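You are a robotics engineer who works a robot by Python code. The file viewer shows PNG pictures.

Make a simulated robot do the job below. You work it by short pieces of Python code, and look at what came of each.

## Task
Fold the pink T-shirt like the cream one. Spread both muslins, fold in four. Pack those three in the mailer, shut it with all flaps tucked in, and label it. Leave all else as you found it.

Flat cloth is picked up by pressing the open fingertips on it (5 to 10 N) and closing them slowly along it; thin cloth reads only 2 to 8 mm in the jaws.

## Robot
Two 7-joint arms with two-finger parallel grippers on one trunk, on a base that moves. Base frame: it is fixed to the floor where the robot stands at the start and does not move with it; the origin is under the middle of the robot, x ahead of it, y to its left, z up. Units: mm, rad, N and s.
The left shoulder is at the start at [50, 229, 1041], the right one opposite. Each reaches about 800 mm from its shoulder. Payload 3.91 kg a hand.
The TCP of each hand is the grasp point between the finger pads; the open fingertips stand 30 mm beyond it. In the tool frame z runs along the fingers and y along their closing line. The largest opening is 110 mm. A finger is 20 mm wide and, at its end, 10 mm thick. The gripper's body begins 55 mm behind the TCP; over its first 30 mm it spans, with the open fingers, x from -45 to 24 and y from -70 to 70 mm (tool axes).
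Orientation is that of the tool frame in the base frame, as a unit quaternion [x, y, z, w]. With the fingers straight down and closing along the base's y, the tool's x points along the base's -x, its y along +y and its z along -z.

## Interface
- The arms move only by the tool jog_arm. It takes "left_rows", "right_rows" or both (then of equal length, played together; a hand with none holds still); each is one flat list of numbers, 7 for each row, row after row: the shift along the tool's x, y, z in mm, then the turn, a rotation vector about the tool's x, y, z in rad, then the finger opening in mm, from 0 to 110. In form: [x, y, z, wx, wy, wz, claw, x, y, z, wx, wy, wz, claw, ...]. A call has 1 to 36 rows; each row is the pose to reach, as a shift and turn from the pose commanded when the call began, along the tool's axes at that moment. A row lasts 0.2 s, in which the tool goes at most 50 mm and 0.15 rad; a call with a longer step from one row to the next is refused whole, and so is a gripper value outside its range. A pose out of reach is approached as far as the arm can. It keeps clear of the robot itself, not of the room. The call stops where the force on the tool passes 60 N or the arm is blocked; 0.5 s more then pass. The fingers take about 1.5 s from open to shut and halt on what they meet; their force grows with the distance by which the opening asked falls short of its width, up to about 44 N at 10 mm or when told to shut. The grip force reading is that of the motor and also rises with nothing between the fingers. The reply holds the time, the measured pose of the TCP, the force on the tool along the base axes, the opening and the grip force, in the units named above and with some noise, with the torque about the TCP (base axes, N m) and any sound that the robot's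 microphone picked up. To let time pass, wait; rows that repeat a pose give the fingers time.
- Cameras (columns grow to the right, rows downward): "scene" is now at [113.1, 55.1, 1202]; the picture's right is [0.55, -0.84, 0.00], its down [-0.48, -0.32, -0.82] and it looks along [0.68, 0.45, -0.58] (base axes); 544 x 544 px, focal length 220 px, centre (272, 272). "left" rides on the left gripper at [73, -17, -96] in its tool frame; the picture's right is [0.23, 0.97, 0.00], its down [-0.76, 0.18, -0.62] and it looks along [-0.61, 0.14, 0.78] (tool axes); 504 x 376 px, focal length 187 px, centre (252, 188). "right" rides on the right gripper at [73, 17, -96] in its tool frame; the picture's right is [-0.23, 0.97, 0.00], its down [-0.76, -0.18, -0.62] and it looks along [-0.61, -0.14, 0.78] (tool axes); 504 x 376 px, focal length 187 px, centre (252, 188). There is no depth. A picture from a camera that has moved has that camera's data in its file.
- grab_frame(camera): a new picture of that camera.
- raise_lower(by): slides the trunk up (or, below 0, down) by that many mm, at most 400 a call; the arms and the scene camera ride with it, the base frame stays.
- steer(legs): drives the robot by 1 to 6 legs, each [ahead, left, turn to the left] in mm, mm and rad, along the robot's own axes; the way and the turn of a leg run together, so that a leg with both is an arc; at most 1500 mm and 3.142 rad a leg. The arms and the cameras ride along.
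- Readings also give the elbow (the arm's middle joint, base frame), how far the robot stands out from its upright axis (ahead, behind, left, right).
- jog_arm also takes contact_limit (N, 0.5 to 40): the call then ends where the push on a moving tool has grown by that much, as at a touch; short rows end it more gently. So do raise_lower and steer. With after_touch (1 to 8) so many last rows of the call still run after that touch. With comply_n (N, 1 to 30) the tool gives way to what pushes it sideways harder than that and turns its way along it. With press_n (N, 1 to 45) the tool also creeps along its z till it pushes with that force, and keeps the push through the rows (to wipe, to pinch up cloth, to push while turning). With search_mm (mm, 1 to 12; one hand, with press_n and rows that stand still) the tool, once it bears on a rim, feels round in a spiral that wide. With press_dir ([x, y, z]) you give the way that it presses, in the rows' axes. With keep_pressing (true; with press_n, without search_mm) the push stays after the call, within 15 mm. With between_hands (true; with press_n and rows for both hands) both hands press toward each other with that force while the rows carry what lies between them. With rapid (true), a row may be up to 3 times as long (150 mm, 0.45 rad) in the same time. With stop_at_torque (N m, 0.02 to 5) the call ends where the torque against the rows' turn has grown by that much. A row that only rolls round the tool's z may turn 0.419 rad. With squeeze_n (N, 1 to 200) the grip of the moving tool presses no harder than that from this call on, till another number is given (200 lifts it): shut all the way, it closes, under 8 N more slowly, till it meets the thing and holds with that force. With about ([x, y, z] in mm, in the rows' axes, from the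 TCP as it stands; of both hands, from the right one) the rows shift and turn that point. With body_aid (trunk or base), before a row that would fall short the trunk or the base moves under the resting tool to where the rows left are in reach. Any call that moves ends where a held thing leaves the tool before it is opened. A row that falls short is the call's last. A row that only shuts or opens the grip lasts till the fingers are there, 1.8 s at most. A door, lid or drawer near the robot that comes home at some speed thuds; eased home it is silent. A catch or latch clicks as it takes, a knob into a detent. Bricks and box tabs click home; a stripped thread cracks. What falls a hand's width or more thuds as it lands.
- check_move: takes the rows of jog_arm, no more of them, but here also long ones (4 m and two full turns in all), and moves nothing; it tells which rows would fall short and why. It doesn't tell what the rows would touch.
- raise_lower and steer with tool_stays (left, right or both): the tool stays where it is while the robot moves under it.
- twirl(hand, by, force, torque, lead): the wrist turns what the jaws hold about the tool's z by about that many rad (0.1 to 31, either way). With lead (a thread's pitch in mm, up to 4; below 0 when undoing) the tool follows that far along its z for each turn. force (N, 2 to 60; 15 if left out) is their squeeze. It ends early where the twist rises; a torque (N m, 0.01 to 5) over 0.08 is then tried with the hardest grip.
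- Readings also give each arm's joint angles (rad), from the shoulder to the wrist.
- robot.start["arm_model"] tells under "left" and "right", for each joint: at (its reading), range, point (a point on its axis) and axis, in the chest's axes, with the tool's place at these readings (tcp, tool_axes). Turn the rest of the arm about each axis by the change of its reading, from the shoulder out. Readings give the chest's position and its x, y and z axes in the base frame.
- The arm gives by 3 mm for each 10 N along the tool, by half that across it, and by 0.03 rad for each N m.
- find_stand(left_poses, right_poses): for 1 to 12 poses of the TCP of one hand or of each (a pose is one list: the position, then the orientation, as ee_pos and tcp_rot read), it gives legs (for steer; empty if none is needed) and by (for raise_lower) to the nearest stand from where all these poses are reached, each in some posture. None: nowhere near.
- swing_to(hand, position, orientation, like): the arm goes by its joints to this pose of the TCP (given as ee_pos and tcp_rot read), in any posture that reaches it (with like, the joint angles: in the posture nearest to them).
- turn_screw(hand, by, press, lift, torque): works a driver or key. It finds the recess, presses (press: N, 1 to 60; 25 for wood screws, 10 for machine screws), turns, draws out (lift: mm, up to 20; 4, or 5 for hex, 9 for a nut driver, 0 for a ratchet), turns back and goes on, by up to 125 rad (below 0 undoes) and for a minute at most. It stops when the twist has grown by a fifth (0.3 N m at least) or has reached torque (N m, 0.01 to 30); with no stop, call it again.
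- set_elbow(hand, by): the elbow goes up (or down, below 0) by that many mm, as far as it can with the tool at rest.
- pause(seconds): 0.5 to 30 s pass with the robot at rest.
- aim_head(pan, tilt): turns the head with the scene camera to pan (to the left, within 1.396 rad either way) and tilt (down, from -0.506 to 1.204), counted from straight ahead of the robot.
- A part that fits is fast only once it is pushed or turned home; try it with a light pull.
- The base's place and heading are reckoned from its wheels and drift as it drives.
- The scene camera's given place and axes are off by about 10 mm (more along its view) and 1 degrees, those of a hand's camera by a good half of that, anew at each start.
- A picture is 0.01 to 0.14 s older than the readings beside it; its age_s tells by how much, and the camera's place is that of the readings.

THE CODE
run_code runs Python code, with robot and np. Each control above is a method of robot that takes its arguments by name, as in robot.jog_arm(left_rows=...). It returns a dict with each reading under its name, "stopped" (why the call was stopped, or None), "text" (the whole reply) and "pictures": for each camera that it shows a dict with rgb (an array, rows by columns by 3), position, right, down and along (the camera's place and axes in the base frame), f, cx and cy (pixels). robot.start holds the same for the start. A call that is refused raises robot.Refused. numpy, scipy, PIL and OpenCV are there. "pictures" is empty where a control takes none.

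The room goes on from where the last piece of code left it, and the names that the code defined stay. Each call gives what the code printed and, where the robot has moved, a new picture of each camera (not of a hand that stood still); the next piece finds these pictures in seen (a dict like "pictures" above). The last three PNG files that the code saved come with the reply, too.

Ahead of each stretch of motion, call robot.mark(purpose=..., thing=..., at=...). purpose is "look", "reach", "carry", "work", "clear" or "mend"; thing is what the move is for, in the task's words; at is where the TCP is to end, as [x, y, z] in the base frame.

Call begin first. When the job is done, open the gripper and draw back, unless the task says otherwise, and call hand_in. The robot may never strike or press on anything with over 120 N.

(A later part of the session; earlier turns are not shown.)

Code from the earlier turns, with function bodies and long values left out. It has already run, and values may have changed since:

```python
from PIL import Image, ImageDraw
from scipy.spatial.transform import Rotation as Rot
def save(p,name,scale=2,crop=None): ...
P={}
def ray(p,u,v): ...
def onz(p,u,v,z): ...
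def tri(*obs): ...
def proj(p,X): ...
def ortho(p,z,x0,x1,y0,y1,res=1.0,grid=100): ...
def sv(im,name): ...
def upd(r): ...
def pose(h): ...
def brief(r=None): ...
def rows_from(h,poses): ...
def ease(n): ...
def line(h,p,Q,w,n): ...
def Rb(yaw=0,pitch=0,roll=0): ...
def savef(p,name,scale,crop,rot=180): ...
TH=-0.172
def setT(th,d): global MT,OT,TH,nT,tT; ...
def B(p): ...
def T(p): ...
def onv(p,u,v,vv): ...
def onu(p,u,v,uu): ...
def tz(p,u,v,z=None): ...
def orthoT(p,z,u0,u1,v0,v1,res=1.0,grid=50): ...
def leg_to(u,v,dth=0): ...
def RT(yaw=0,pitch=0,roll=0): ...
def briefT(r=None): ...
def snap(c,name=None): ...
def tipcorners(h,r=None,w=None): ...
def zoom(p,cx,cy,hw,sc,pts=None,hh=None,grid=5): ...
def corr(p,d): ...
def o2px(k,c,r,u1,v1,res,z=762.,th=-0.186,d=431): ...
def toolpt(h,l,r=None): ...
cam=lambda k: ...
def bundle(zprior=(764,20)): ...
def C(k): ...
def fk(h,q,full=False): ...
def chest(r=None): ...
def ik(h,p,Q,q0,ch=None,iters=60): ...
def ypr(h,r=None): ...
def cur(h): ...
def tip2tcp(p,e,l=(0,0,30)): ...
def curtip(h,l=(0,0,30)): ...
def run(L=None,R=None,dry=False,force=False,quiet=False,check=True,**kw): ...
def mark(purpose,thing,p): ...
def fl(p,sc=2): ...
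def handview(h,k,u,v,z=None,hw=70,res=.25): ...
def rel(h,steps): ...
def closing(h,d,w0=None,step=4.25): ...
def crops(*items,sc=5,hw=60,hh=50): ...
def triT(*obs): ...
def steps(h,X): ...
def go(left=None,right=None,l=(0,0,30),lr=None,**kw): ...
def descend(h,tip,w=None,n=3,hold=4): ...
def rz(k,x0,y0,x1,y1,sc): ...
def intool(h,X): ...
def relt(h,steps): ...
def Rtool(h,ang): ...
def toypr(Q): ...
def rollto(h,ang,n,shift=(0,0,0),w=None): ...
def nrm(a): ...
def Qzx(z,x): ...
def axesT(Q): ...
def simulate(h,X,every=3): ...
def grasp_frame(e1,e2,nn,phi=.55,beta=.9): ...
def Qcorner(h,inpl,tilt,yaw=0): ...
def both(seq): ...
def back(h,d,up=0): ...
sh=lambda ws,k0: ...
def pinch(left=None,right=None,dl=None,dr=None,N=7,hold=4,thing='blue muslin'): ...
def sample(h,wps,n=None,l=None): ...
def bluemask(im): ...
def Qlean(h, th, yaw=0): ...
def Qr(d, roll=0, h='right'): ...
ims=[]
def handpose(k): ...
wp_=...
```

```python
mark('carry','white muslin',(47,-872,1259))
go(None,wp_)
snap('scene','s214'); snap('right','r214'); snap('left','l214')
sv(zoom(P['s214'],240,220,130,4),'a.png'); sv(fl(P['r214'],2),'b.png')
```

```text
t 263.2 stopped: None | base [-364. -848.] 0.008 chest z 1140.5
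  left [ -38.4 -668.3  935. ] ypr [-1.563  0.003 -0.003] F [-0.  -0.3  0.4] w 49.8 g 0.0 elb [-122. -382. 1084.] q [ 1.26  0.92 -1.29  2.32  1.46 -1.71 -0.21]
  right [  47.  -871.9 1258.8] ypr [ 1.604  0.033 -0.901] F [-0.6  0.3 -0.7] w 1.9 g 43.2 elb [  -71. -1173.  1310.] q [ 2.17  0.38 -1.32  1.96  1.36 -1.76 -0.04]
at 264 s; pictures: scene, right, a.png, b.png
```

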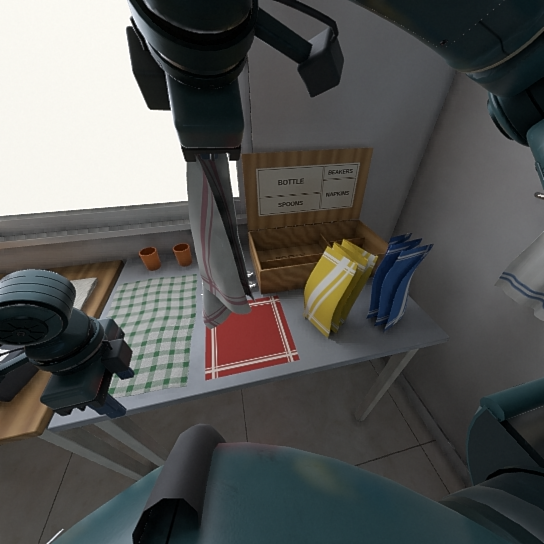

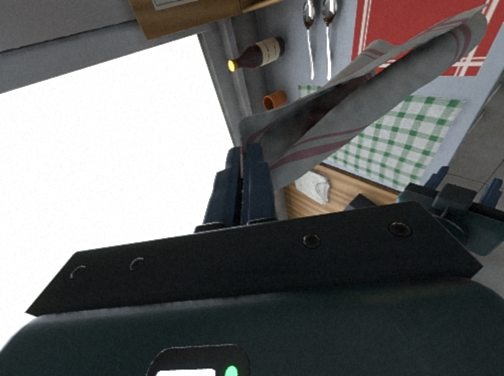

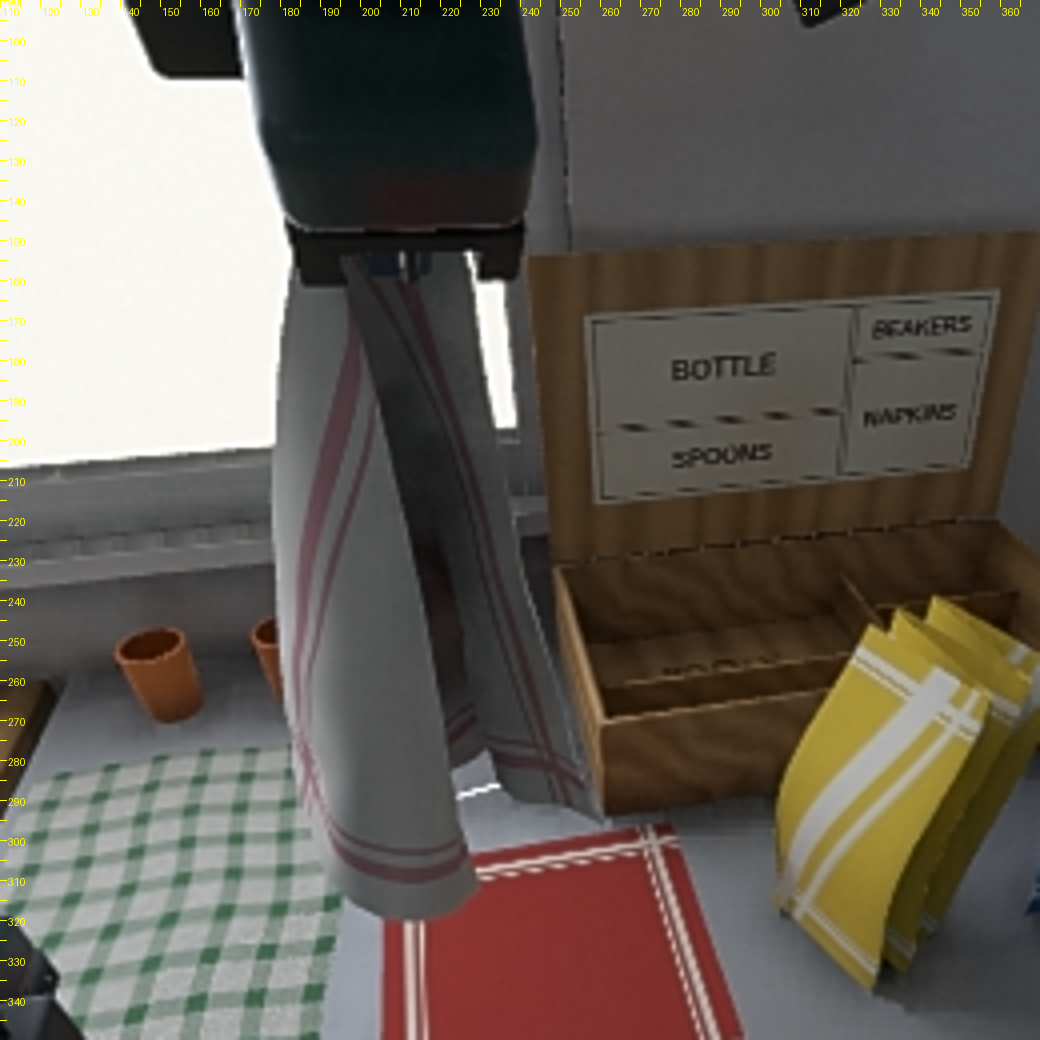

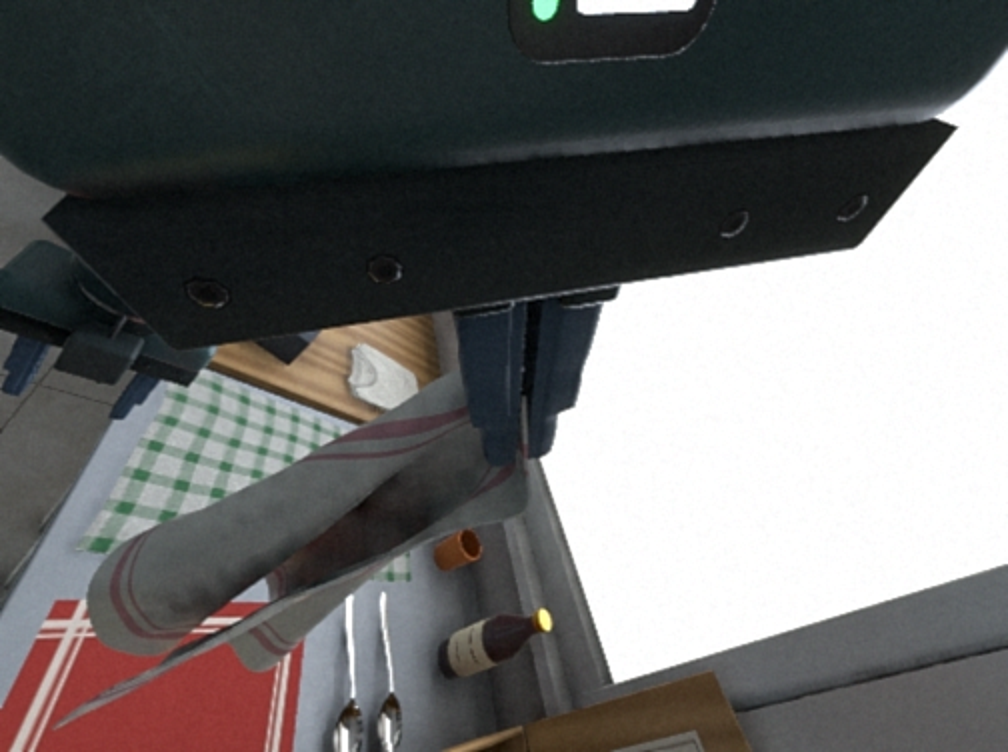

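```python
snap('scene','s215'); snap('right','r215')
sv(zoom(P['s215'],225,270,60,8),'a.png'); sv(zoom(P['r215'],430,70,70,7),'b.png')
print(curtip('right'))
```

```text
[  70.48319457 -870.54057349 1240.1928975 ]
at 267 s; pictures: a.png, b.png
```

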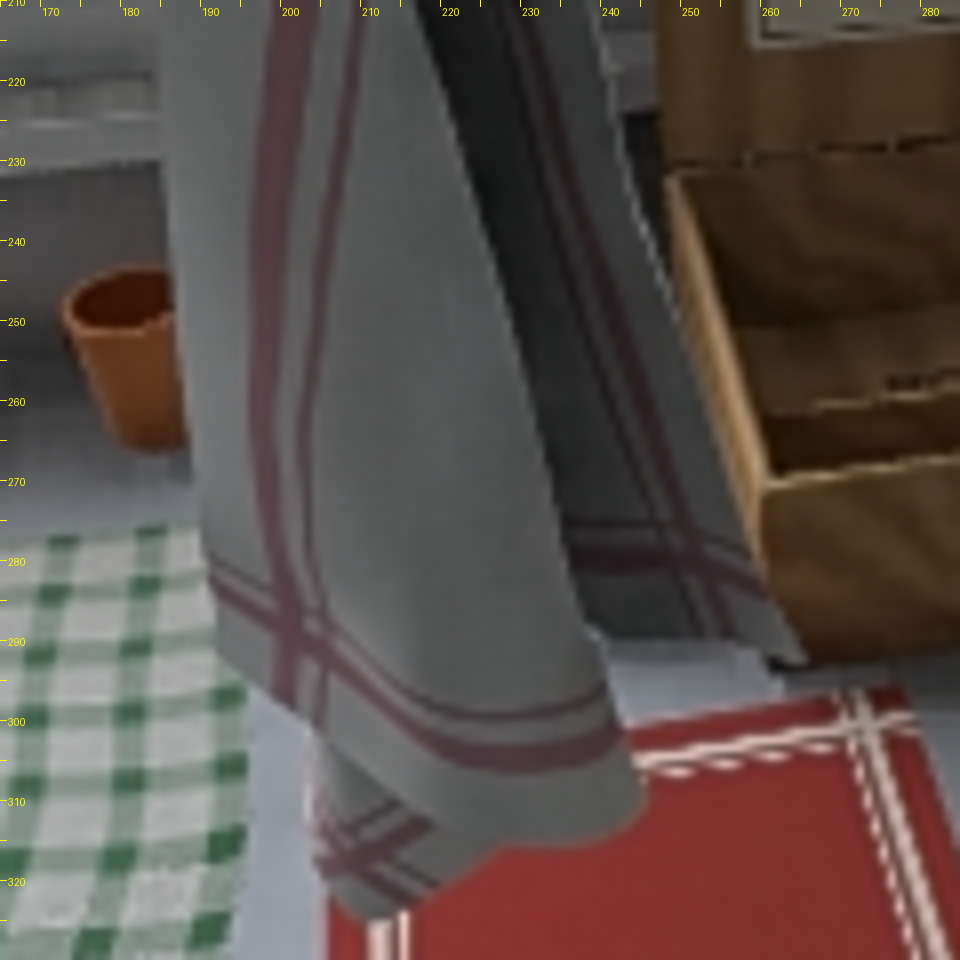

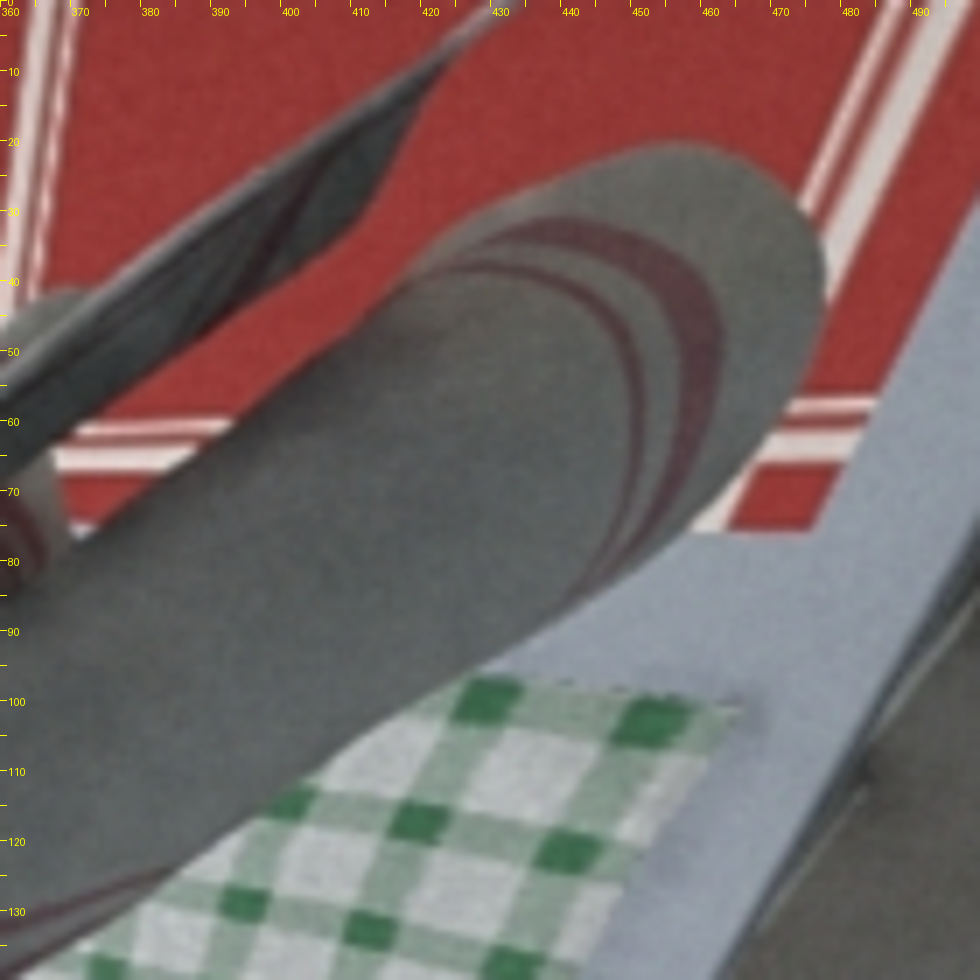

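```python
for uu in (50,75,100): print(uu,onu(C('s215'),211,325,uu).round(),onu(C('s215'),192,291,uu).round(),onu(C('s215'),265.5,292.5,uu).round())
print(triT(('s214',260.5,295.5),('r214',476.5,12.5)))
```

```text
50 [  50. -818.  929.] [  50. -804. 1030.] [  50. -933.  994.]
75 [  75. -813.  898.] [  75. -798. 1007.] [  75. -938.  969.]
100 [ 100. -809.  866.] [ 100. -792.  984.] [ 100. -943.  943.]
(array([  12.3, -911.8, 1031.4]), [5.3, 5.3])
at 267 s; pictures: none, as the robot has not moved
```

```python
mark('carry','white muslin',(117,46,1259))
upd(robot.steer(legs=[leg_to(-294,70)]))
upd(robot.aim_head(pan=0.0,tilt=0.6))
briefT()
snap('scene','s216'); snap('right','r216'); snap('left','l216')
sv(np.array(Image.fromarray(P['s216']['rgb']).resize((1632,1632),Image.BICUBIC)),'a.png')
```

```text
t 276.7 stopped: None | base [-291.   52.] -0.015 chest z 1140.6
  left [ 40.  228.5 935.2] ypr [-1.577  0.005 -0.004] F [-0.2 -0.1  0.3] w 49.8 g 0.0 elb [ -39.  517. 1084.] q [ 1.26  0.92 -1.29  2.32  1.46 -1.71 -0.21]
  right [ 122.6   23.8 1258.3] ypr [ 1.592  0.033 -0.902] F [-0.8  0.  -0.9] w 1.9 g 44.2 elb [   0. -275. 1310.] q [ 2.16  0.38 -1.32  1.96  1.36 -1.76 -0.04]
at 277 s; pictures: scene, right, left, a.png
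```

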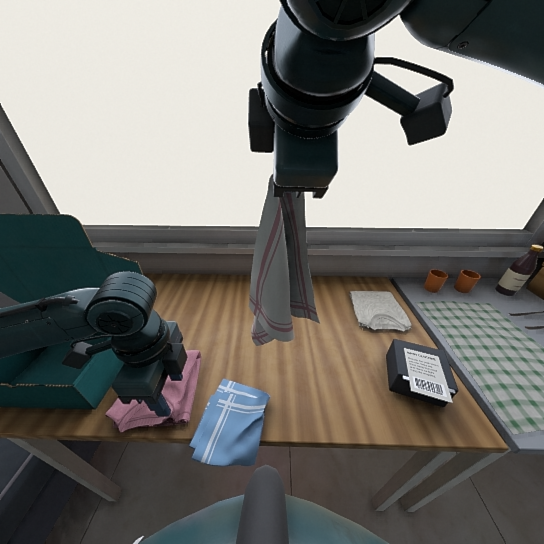

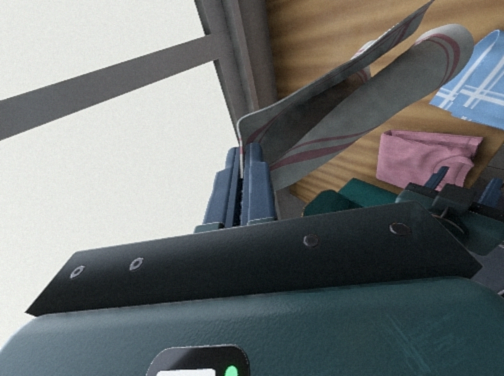

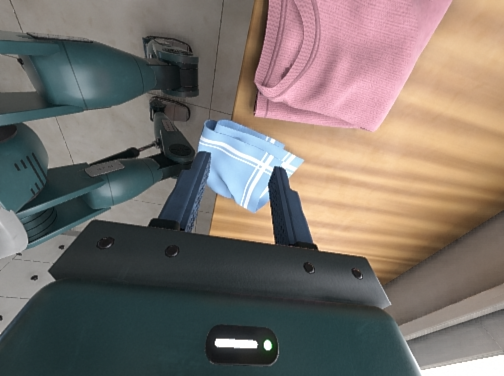

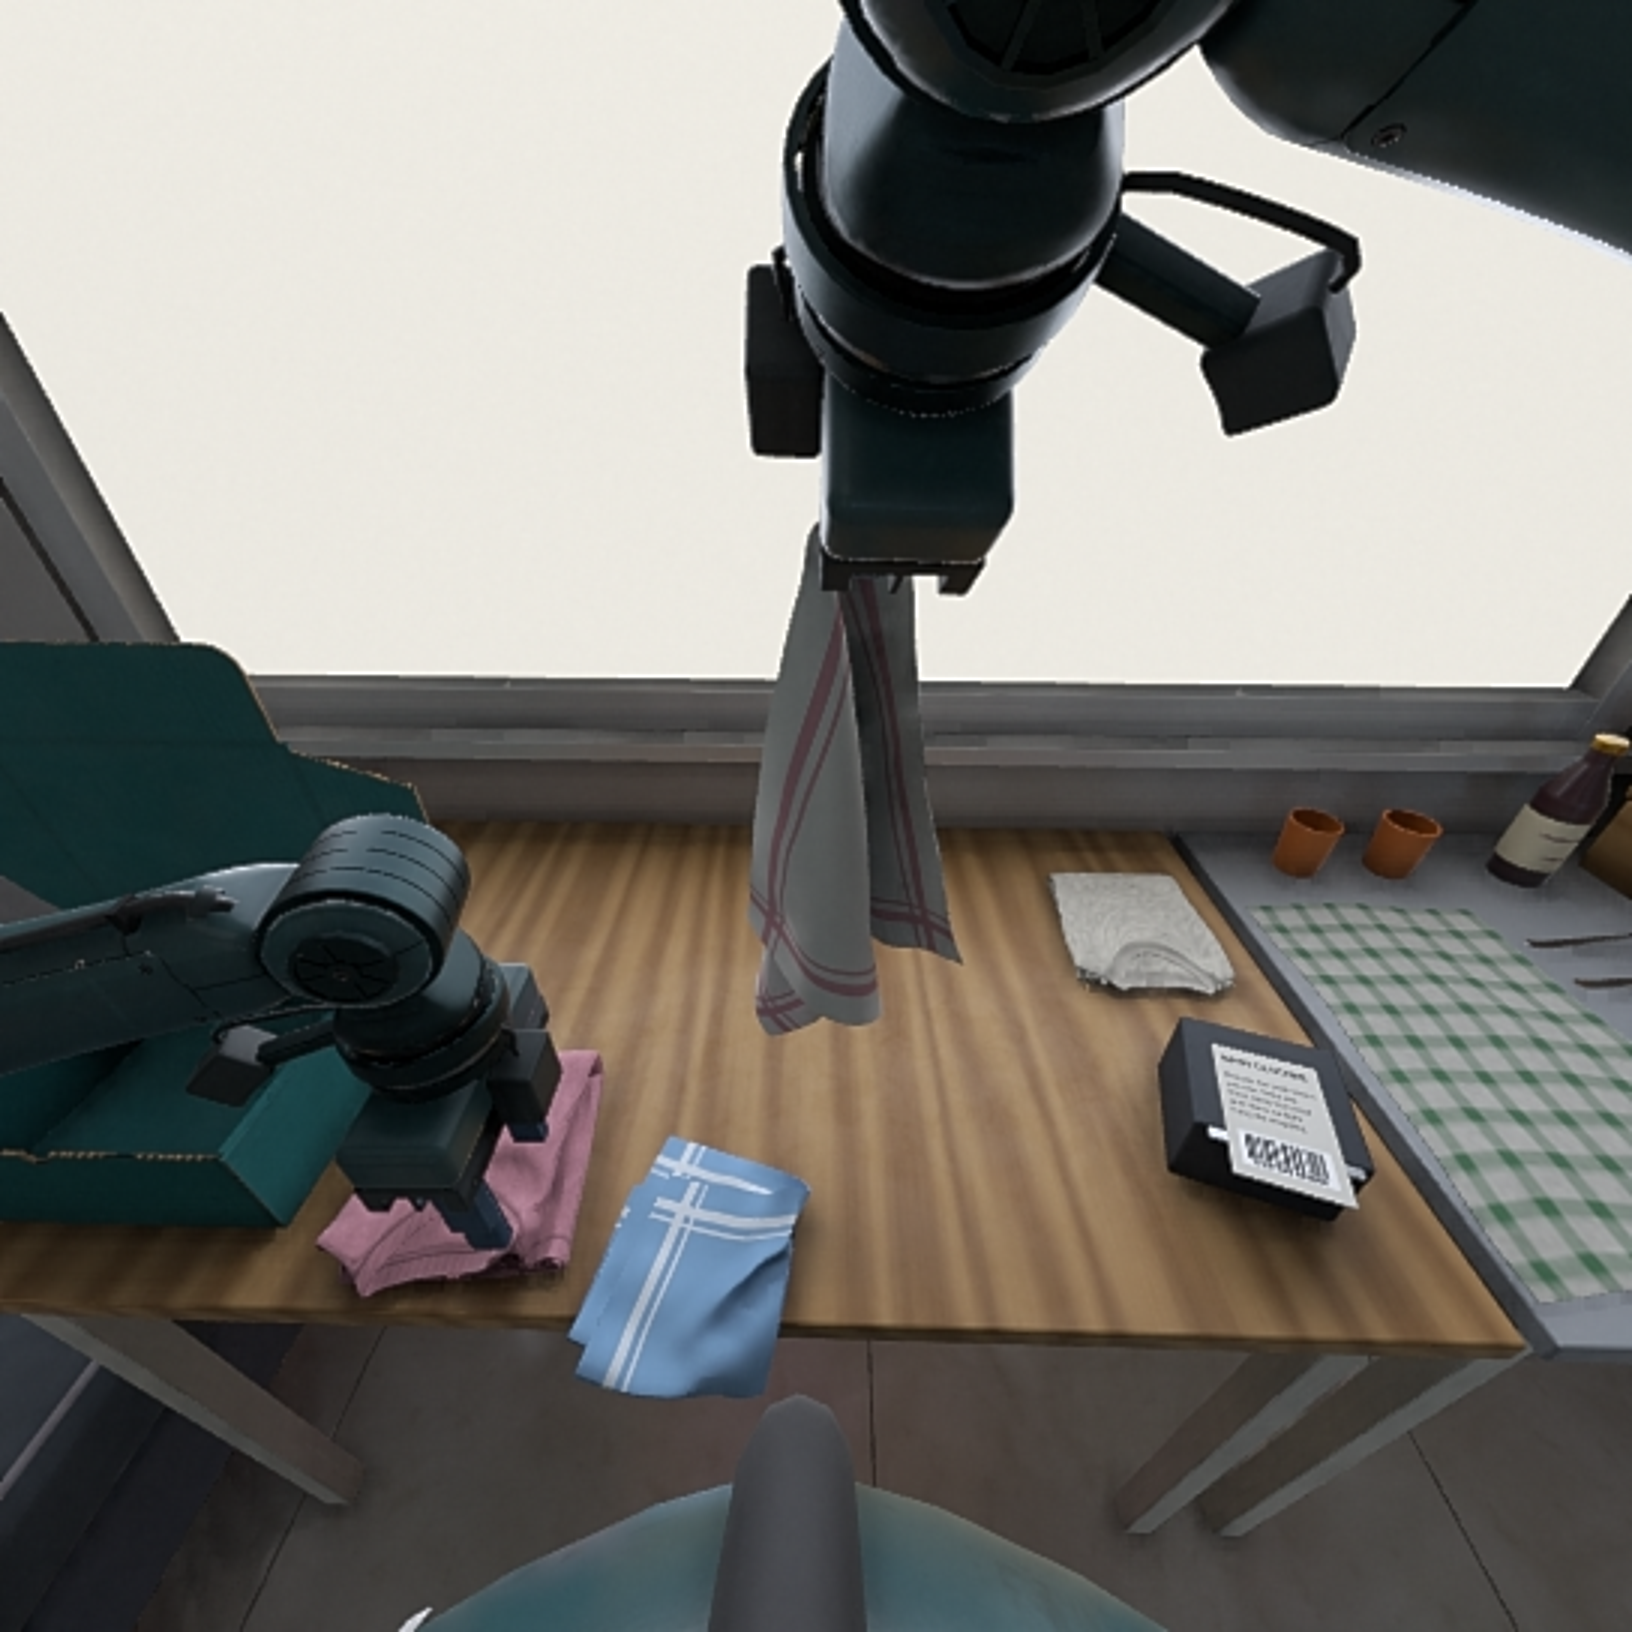

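```python
a=orthoT(C('s205'),760,-80,620,-480,620,1,50); b=orthoT(C('s216'),760,-80,620,-480,620,1,50)
sv(np.vstack([a,b]),'a.png')
a=orthoT(C('l205'),762,-60,260,60,440,.5,50); b=orthoT(C('l216'),762,-60,260,60,440,.5,50)
sv(np.hstack([a,b]),'b.png')
```

```text
at 277 s; pictures: a.png, b.png
```

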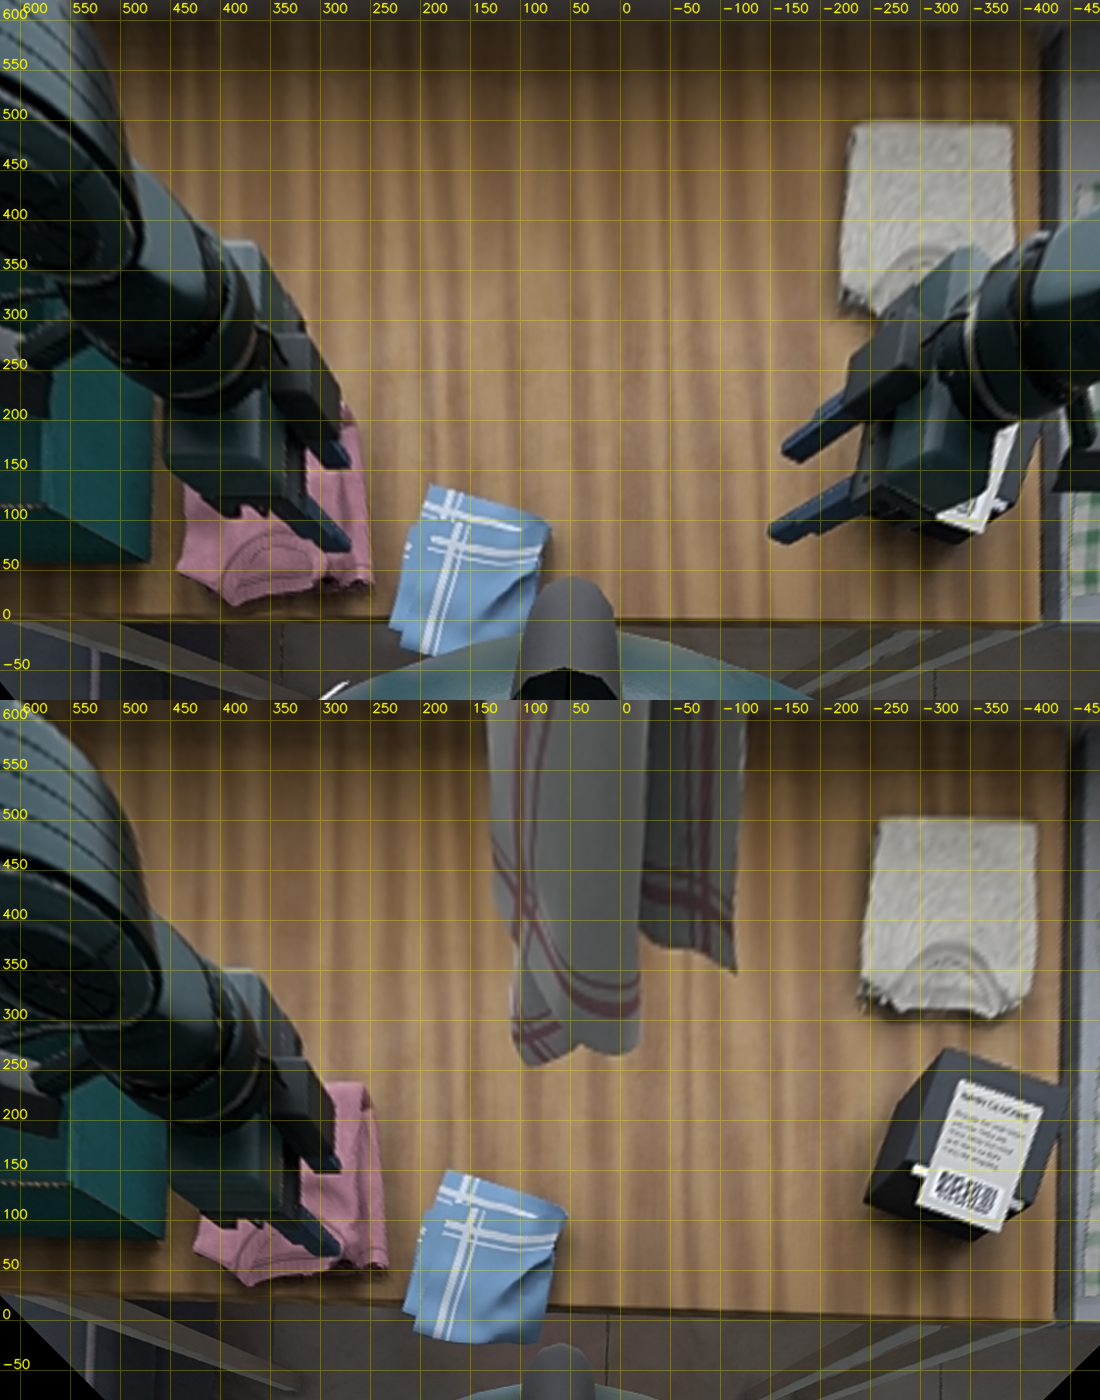

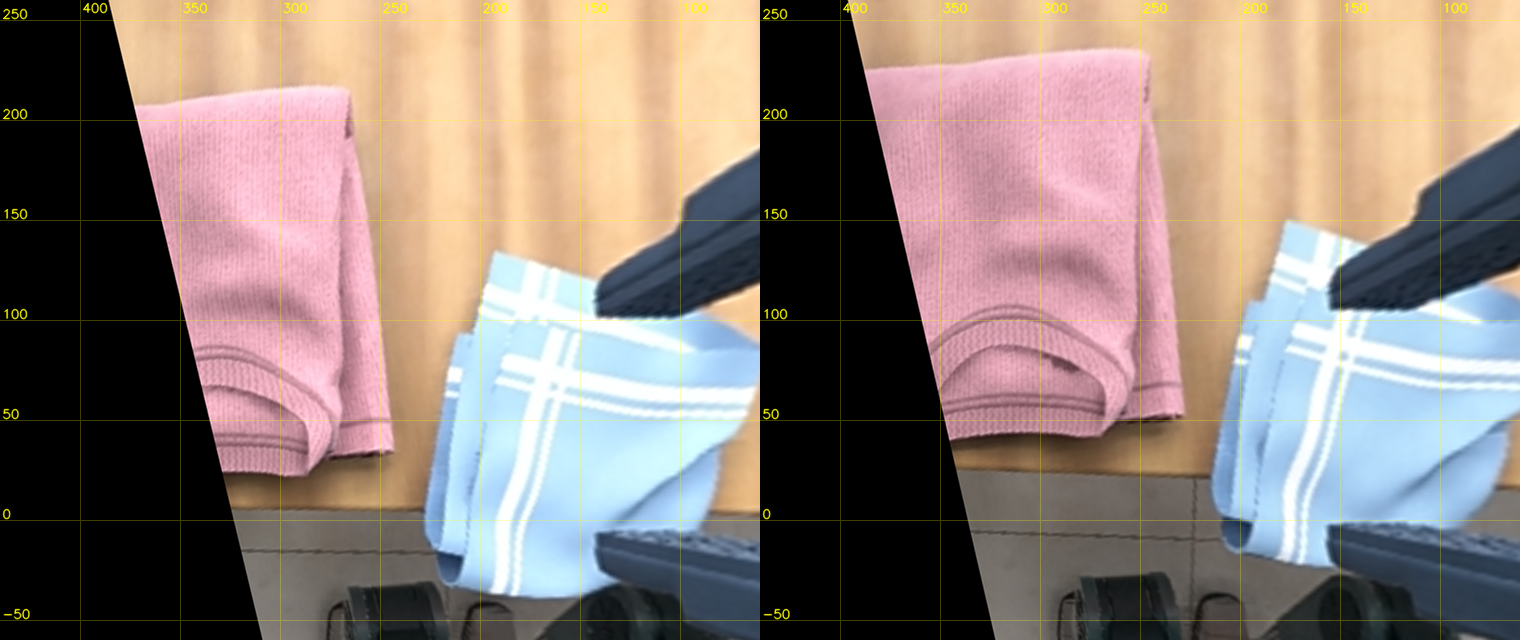

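```python
def rereg(old,new,fresh):
    global OT,MT,TH
    old=np.array(old,float); new=np.array(new,float); co,cn=old.mean(0),new.mean(0)
    Hm=(old-co).T@(new-cn); a=np.arctan2(Hm[0,1]-Hm[1,0],Hm[0,0]+Hm[1,1]); R2=np.array([[np.cos(a),-np.sin(a)],[np.sin(a),np.cos(a)]]); t=cn-R2@co
    print('rot',a,'t',t,'res',((old@R2.T+t)-new).round(1).tolist())
    R3=np.eye(3); R3[:2,:2]=R2; OT0,MT0=OT.copy(),MT.copy()
    OT=OT0+MT0@np.r_[t,0]; MT=MT0@R3; TH=TH+a
    Rw=MT@MT0.T
    for k,p in list(P.items()):
        if k in fresh: continue
        q=dict(p); q['position']=OT+Rw@(np.array(p['position'])-OT0)
        for ax in('right','down','along'): q[ax]=Rw@np.array(p[ax])
        P[k]=q
print(OT,TH,MT)
rereg([(134,193),(33,243),(57,470),(-2,-420),(497,-233),(497,-392)],[(150,177.5),(52,228),(82,455),(3,-434),(503,-260),(502,-417)],['s216','l216','r216'])
briefT()
snap('scene','s217'); snap('right','r217')
sv(zoom(P['s217'],280,290,70,7),'a.png'); sv(fl(P['r217'],2),'b.png')
```

```text
[423.56603126 -79.70456176   0.        ] -0.186 [[ 0.98275181  0.18492938  0.        ]
 [-0.18492938  0.98275181  0.        ]
 [ 0.          0.          1.        ]]
rot -0.023136083212774272 t [ 13.2568439 -13.9010388] res [[1.7, -1.6], [-0.1, 0.3], [-0.9, -0.3], [-1.5, 0.3], [1.7, 1.7], [-0.9, -0.3]]
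t 276.7 stopped: None | base [-305.   59.] 0.008 chest z 1140.6
  left [ 21.1 243.  935.2] ypr [-1.554  0.005 -0.004] F [-0.2 -0.1  0.3] w 49.8 g 0.0 elb [ -64.  529. 1084.] q [ 1.26  0.92 -1.29  2.32  1.46 -1.71 -0.21]
  right [ 108.5   40.2 1258.3] ypr [ 1.615  0.033 -0.902] F [-0.8  0.  -0.9] w 1.9 g 44.2 elb [  -7. -261. 1310.] q [ 2.16  0.38 -1.32  1.96  1.36 -1.76 -0.04]
at 278 s; pictures: a.png, b.png
```

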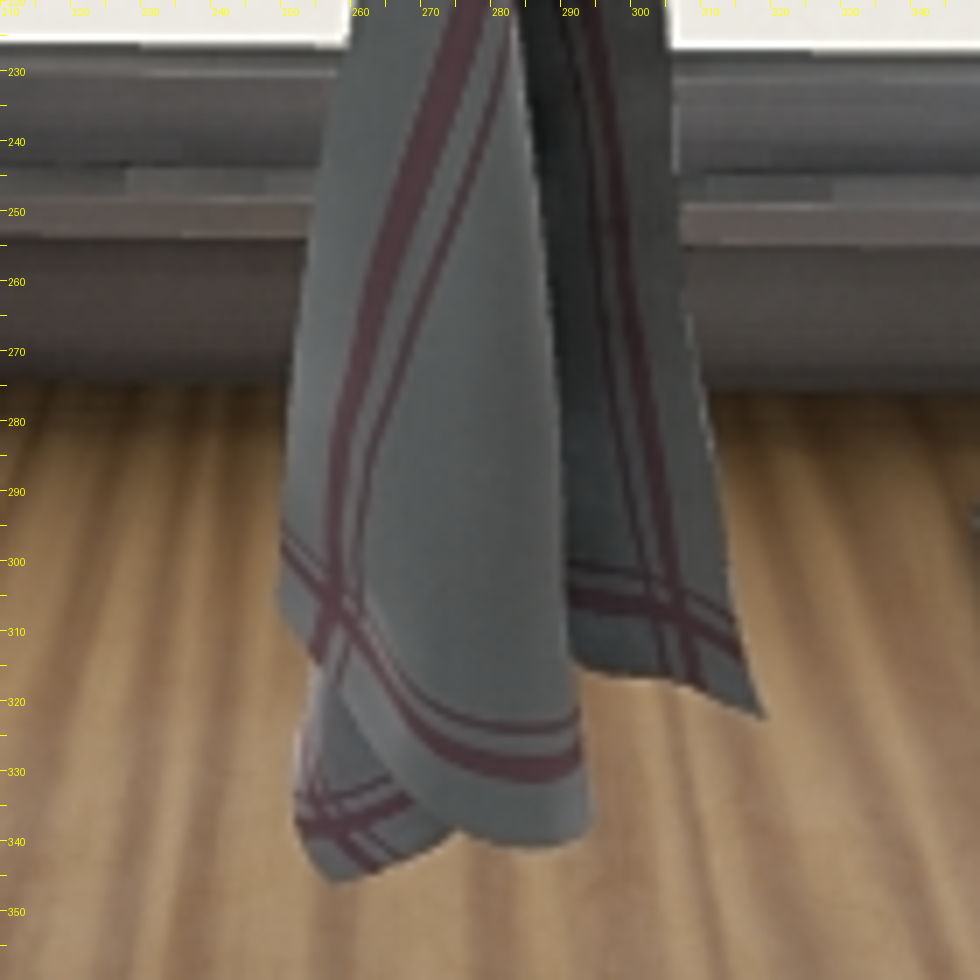

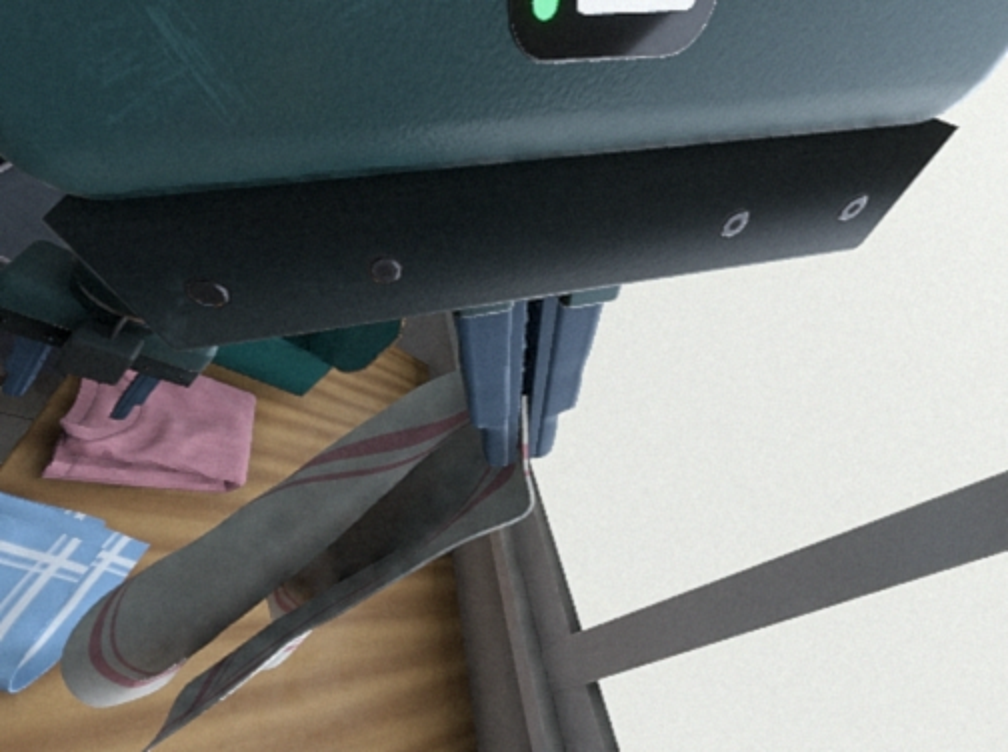

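```python
def yawQ(Q,a): return Rot.from_euler('z',a)*Q
Qr0=pose('right')[1]; print(curtip('right'),curtip('left'))
wr=[(7,(150,38,1270),yawQ(Qr0,.68),0),(14,(165,35,1290),yawQ(Qr0,1.35),0)]
zl=nrm(np.array([.35,-.8,.42])); Ql=Qzx(zl,[0,0,-1])
wl=[(5,(45,215,925),Qzx([.15,-.6,-.78],[0,.78,-.6]),50),(10,(70,200,965),Qzx([.3,-.95,-.1],[0,0,-1]),44),(14,(85,185,995),Ql,40)]
go(wl,wr,dry=True); simulate('left',sample('left',wl,l=(0,0,30)),every=2); simulate('right',sample('right',wr,l=(0,0,30)),every=4)
```

```text
[ 131.98455351   41.86421903 1239.71713068] [ 20.97550333 242.84934682 905.20053974]
left max step 6.7 0.144
right max step 6.4 0.1
every row is in reach
l 2 tcp [ 26. 240. 939.] err 0 0.0 q [ 1.21  1.03 -1.23  2.34  1.48 -1.55 -0.29] elb [ -91.  548. 1085.] wr [  19.  271. 1127.]
l 4 tcp [ 36. 235. 946.] err 0 0.0 q [ 1.07  1.23 -1.14  2.35  1.57 -1.17 -0.49] elb [-148.  577. 1090.] wr [  14.  324. 1112.]
l 6 tcp [ 45. 233. 952.] err 0 0.0 q [ 0.92  1.37 -1.11  2.31  1.8  -0.79 -0.78] elb [-190.  591. 1100.] wr [  11.  368. 1081.]
l 8 tcp [ 53. 232. 960.] err 0 0.0 q [ 0.73  1.43 -1.07  2.23  2.36 -0.54 -1.31] elb [-211.  595. 1101.] wr [   9.  400. 1037.]
l 10 tcp [ 61. 228. 968.] err 0 0.0 q [ 0.1   1.29 -0.52  2.16  2.76 -0.56 -1.73] elb [-232.  585. 1047.] wr [  4. 409. 987.]
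l 12 tcp [ 69. 218. 977.] err 0 0.0 q [-0.12  0.91 -0.28  2.06  2.76 -0.7  -1.88] elb [-263.  531.  944.] wr [  2. 390. 930.]
l 14 tcp [ 74. 210. 982.] err 0 0.0 q [-0.14  0.68 -0.24  2.    2.76 -0.8  -1.95] elb [-272.  482.  897.] wr [  6. 367. 900.]
r 4 tcp [ 119.   31. 1273.] err 0 0.0 q [ 2.08  0.53 -1.22  1.98  1.41 -1.55 -0.4 ] elb [  -9. -305. 1282.] wr [ -19.  -25. 1391.]
r 8 tcp [ 137.   20. 1292.] err 0 0.0 q [ 1.93  0.64 -1.07  1.84  1.65 -1.35 -1.03] elb [  -8. -336. 1240.] wr [  40.  -93. 1410.]
r 12 tcp [ 157.   13. 1306.] err 0 0.0 q [ 1.81  0.57 -0.95  1.53  1.97 -1.43 -1.68] elb [  11. -320. 1216.] wr [ 121. -132. 1424.]
r 14 tcp [ 161.   12. 1309.] err 0 0.0 q [ 1.8   0.54 -0.93  1.45  2.02 -1.48 -1.79] elb [  16. -311. 1215.] wr [ 139. -136. 1426.]
at 278 s; pictures: scene
```

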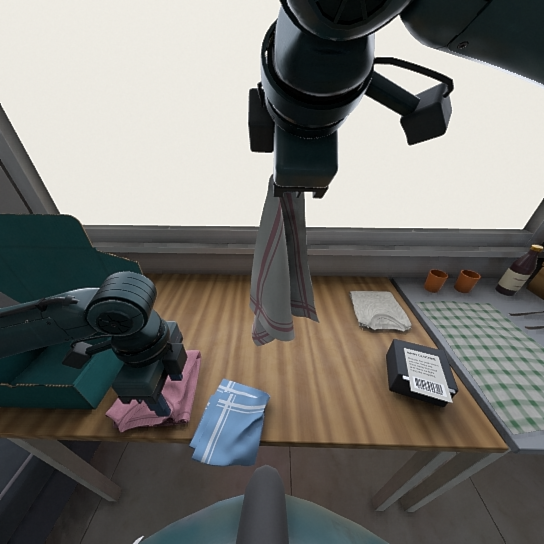

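```python
wr=[(7,(150,38,1270),yawQ(Qr0,.72),0),(14,(165,35,1290),yawQ(Qr0,1.45),0)]
Ql=Qzx([.55,-.82,.12],[0,0,-1])
wl=[(5,(45,218,935),Qzx([.22,-.5,-.83],[0,.83,-.5]),50),(10,(70,205,985),Qzx([.45,-.83,-.3],[0,.3,-1]),44),(14,(88,195,1020),Ql,40)]
simulate('left',sample('left',wl,l=(0,0,30)),every=4)
mark('reach','white muslin',(72,220,1016))
go(wl,wr)
import time; time.sleep(1.5)
snap('scene','s218'); snap('right','r218'); snap('left','l218')
sv(zoom(P['s218'],260,250,90,6),'a.png'); sv(fl(P['l218'],2),'b.png'); sv(fl(P['r218'],2),'c.png')
```

```text
l 4 tcp [ 34. 235. 954.] err 0 0.0 q [ 1.12  1.2  -1.15  2.4   1.48 -1.25 -0.37] elb [-138.  573. 1092.] wr [   2.  309. 1126.]
l 8 tcp [ 49. 232. 981.] err 0 0.0 q [ 0.89  1.49 -1.12  2.41  1.75 -0.5  -0.69] elb [-220.  598. 1121.] wr [ -21.  376. 1084.]
l 12 tcp [  66.  224. 1008.] err 0 0.0 q [-0.19  1.26 -0.2   2.35  2.75 -0.24 -1.74] elb [-258.  584. 1041.] wr [ -34.  386. 1014.]
l 14 tcp [  71.  220. 1016.] err 0 0.0 q [-0.21  1.07 -0.18  2.32  2.76 -0.28 -1.79] elb [-272.  560.  988.] wr [-34. 376. 994.]
t 282.7 stopped: None | base [-305.   59.] 0.008 chest z 1140.9
  left [  71.3  219.  1016.2] ypr [2.205 1.455 3.098] F [-3.   0.1  2.2] w 39.8 g 0.2 elb [-272.  558.  986.] q [-0.21  1.06 -0.17  2.33  2.7  -0.27 -1.74]
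  right [ 162.8   11.3 1308.5] ypr [ 3.063  0.033 -0.905] F [-0.3 -0.4 -0.1] w 1.9 g 44.3 elb [  22. -301. 1212.] q [ 1.78  0.51 -0.9   1.38  2.06 -1.53 -1.9 ]
at 285 s; pictures: scene, right, left, a.png, b.png, c.png
```

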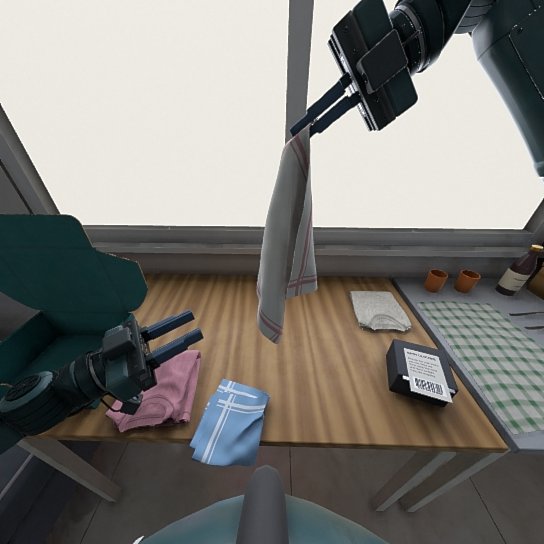

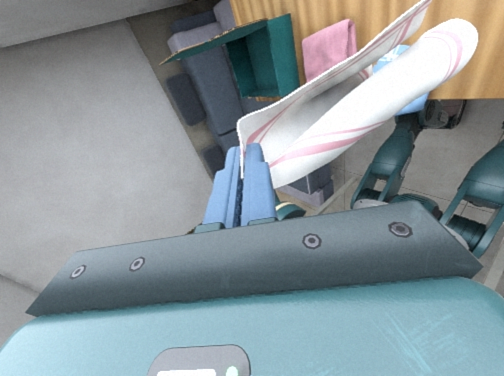

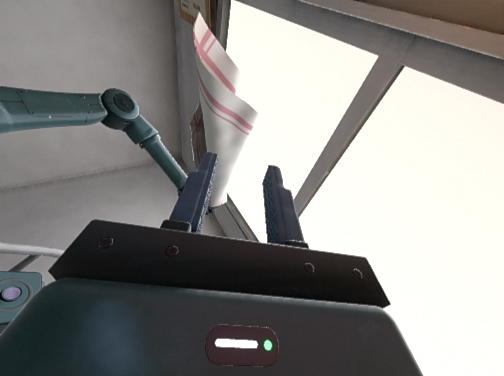

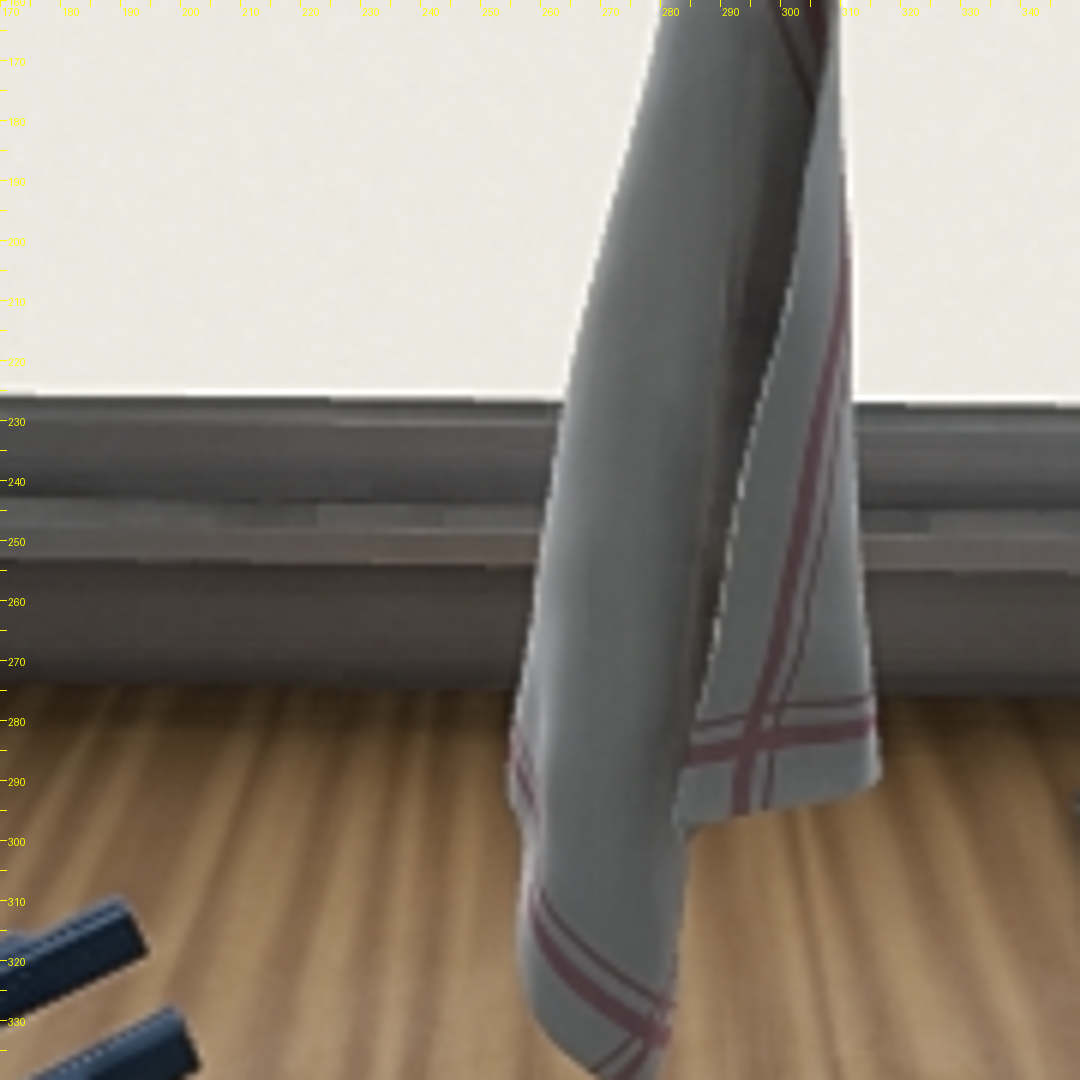

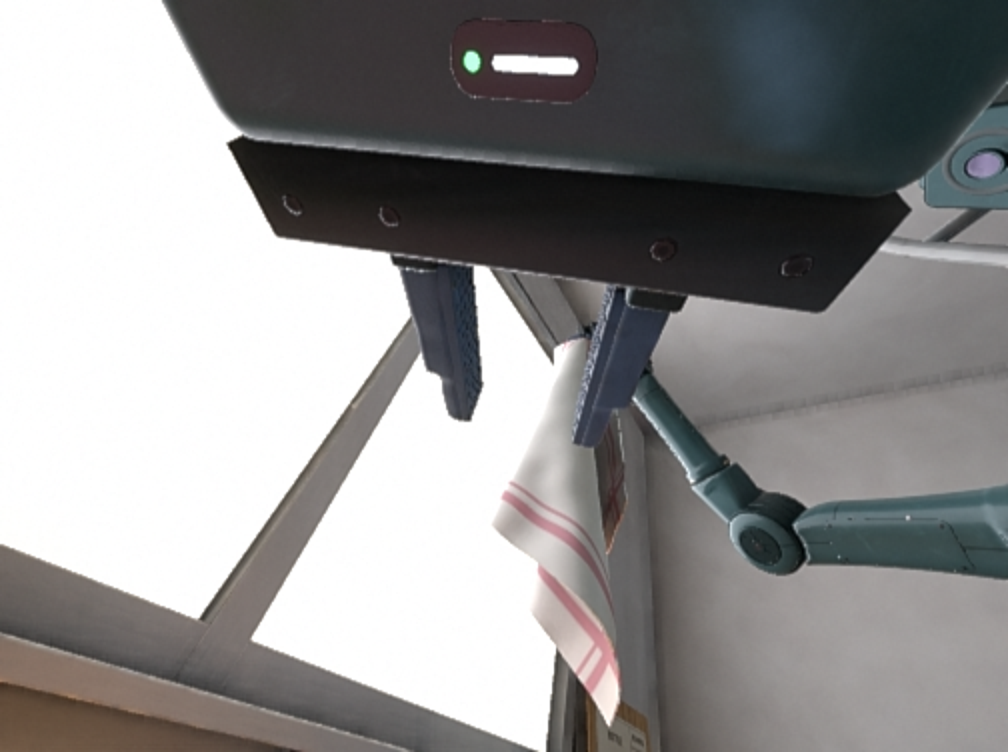

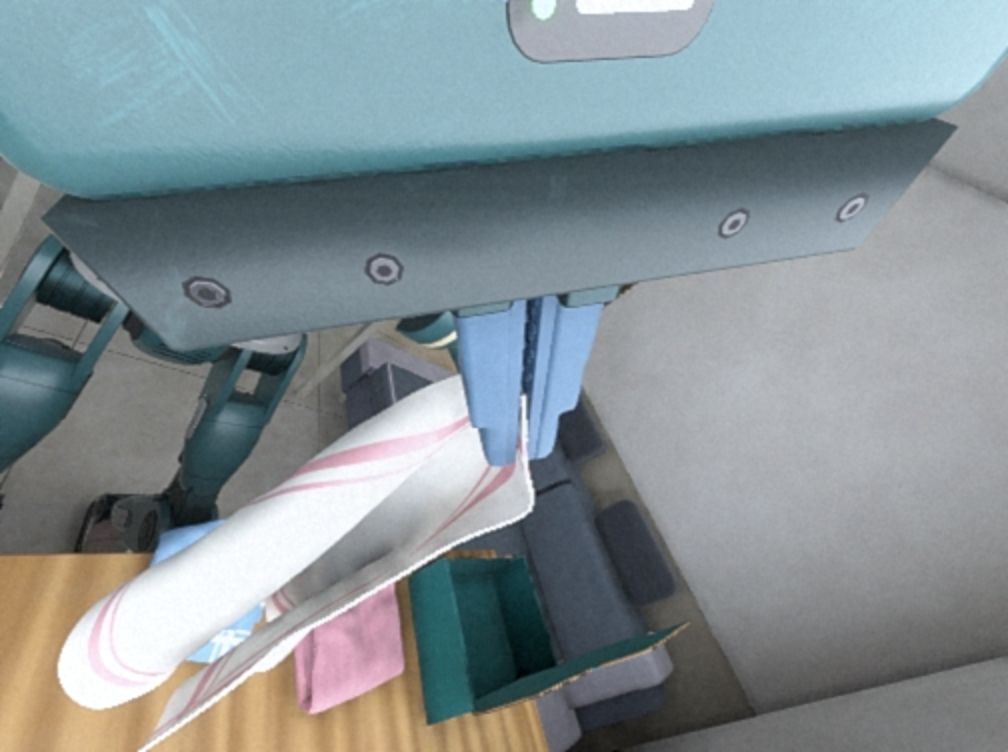

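```python
snap('scene','s219'); snap('left','l219'); snap('right','r219')
def gam(im,g=.6): return (255*(im/255.)**g).astype(np.uint8)
sv(gam(zoom(P['l219'],215,100,50,7,hh=95)),'a.png'); sv(gam(zoom(P['s219'],288,295,50,10)),'b.png'); sv(zoom(P['r219'],420,70,70,7),'c.png')
```

```text
at 288 s; pictures: a.png, b.png, c.png
```

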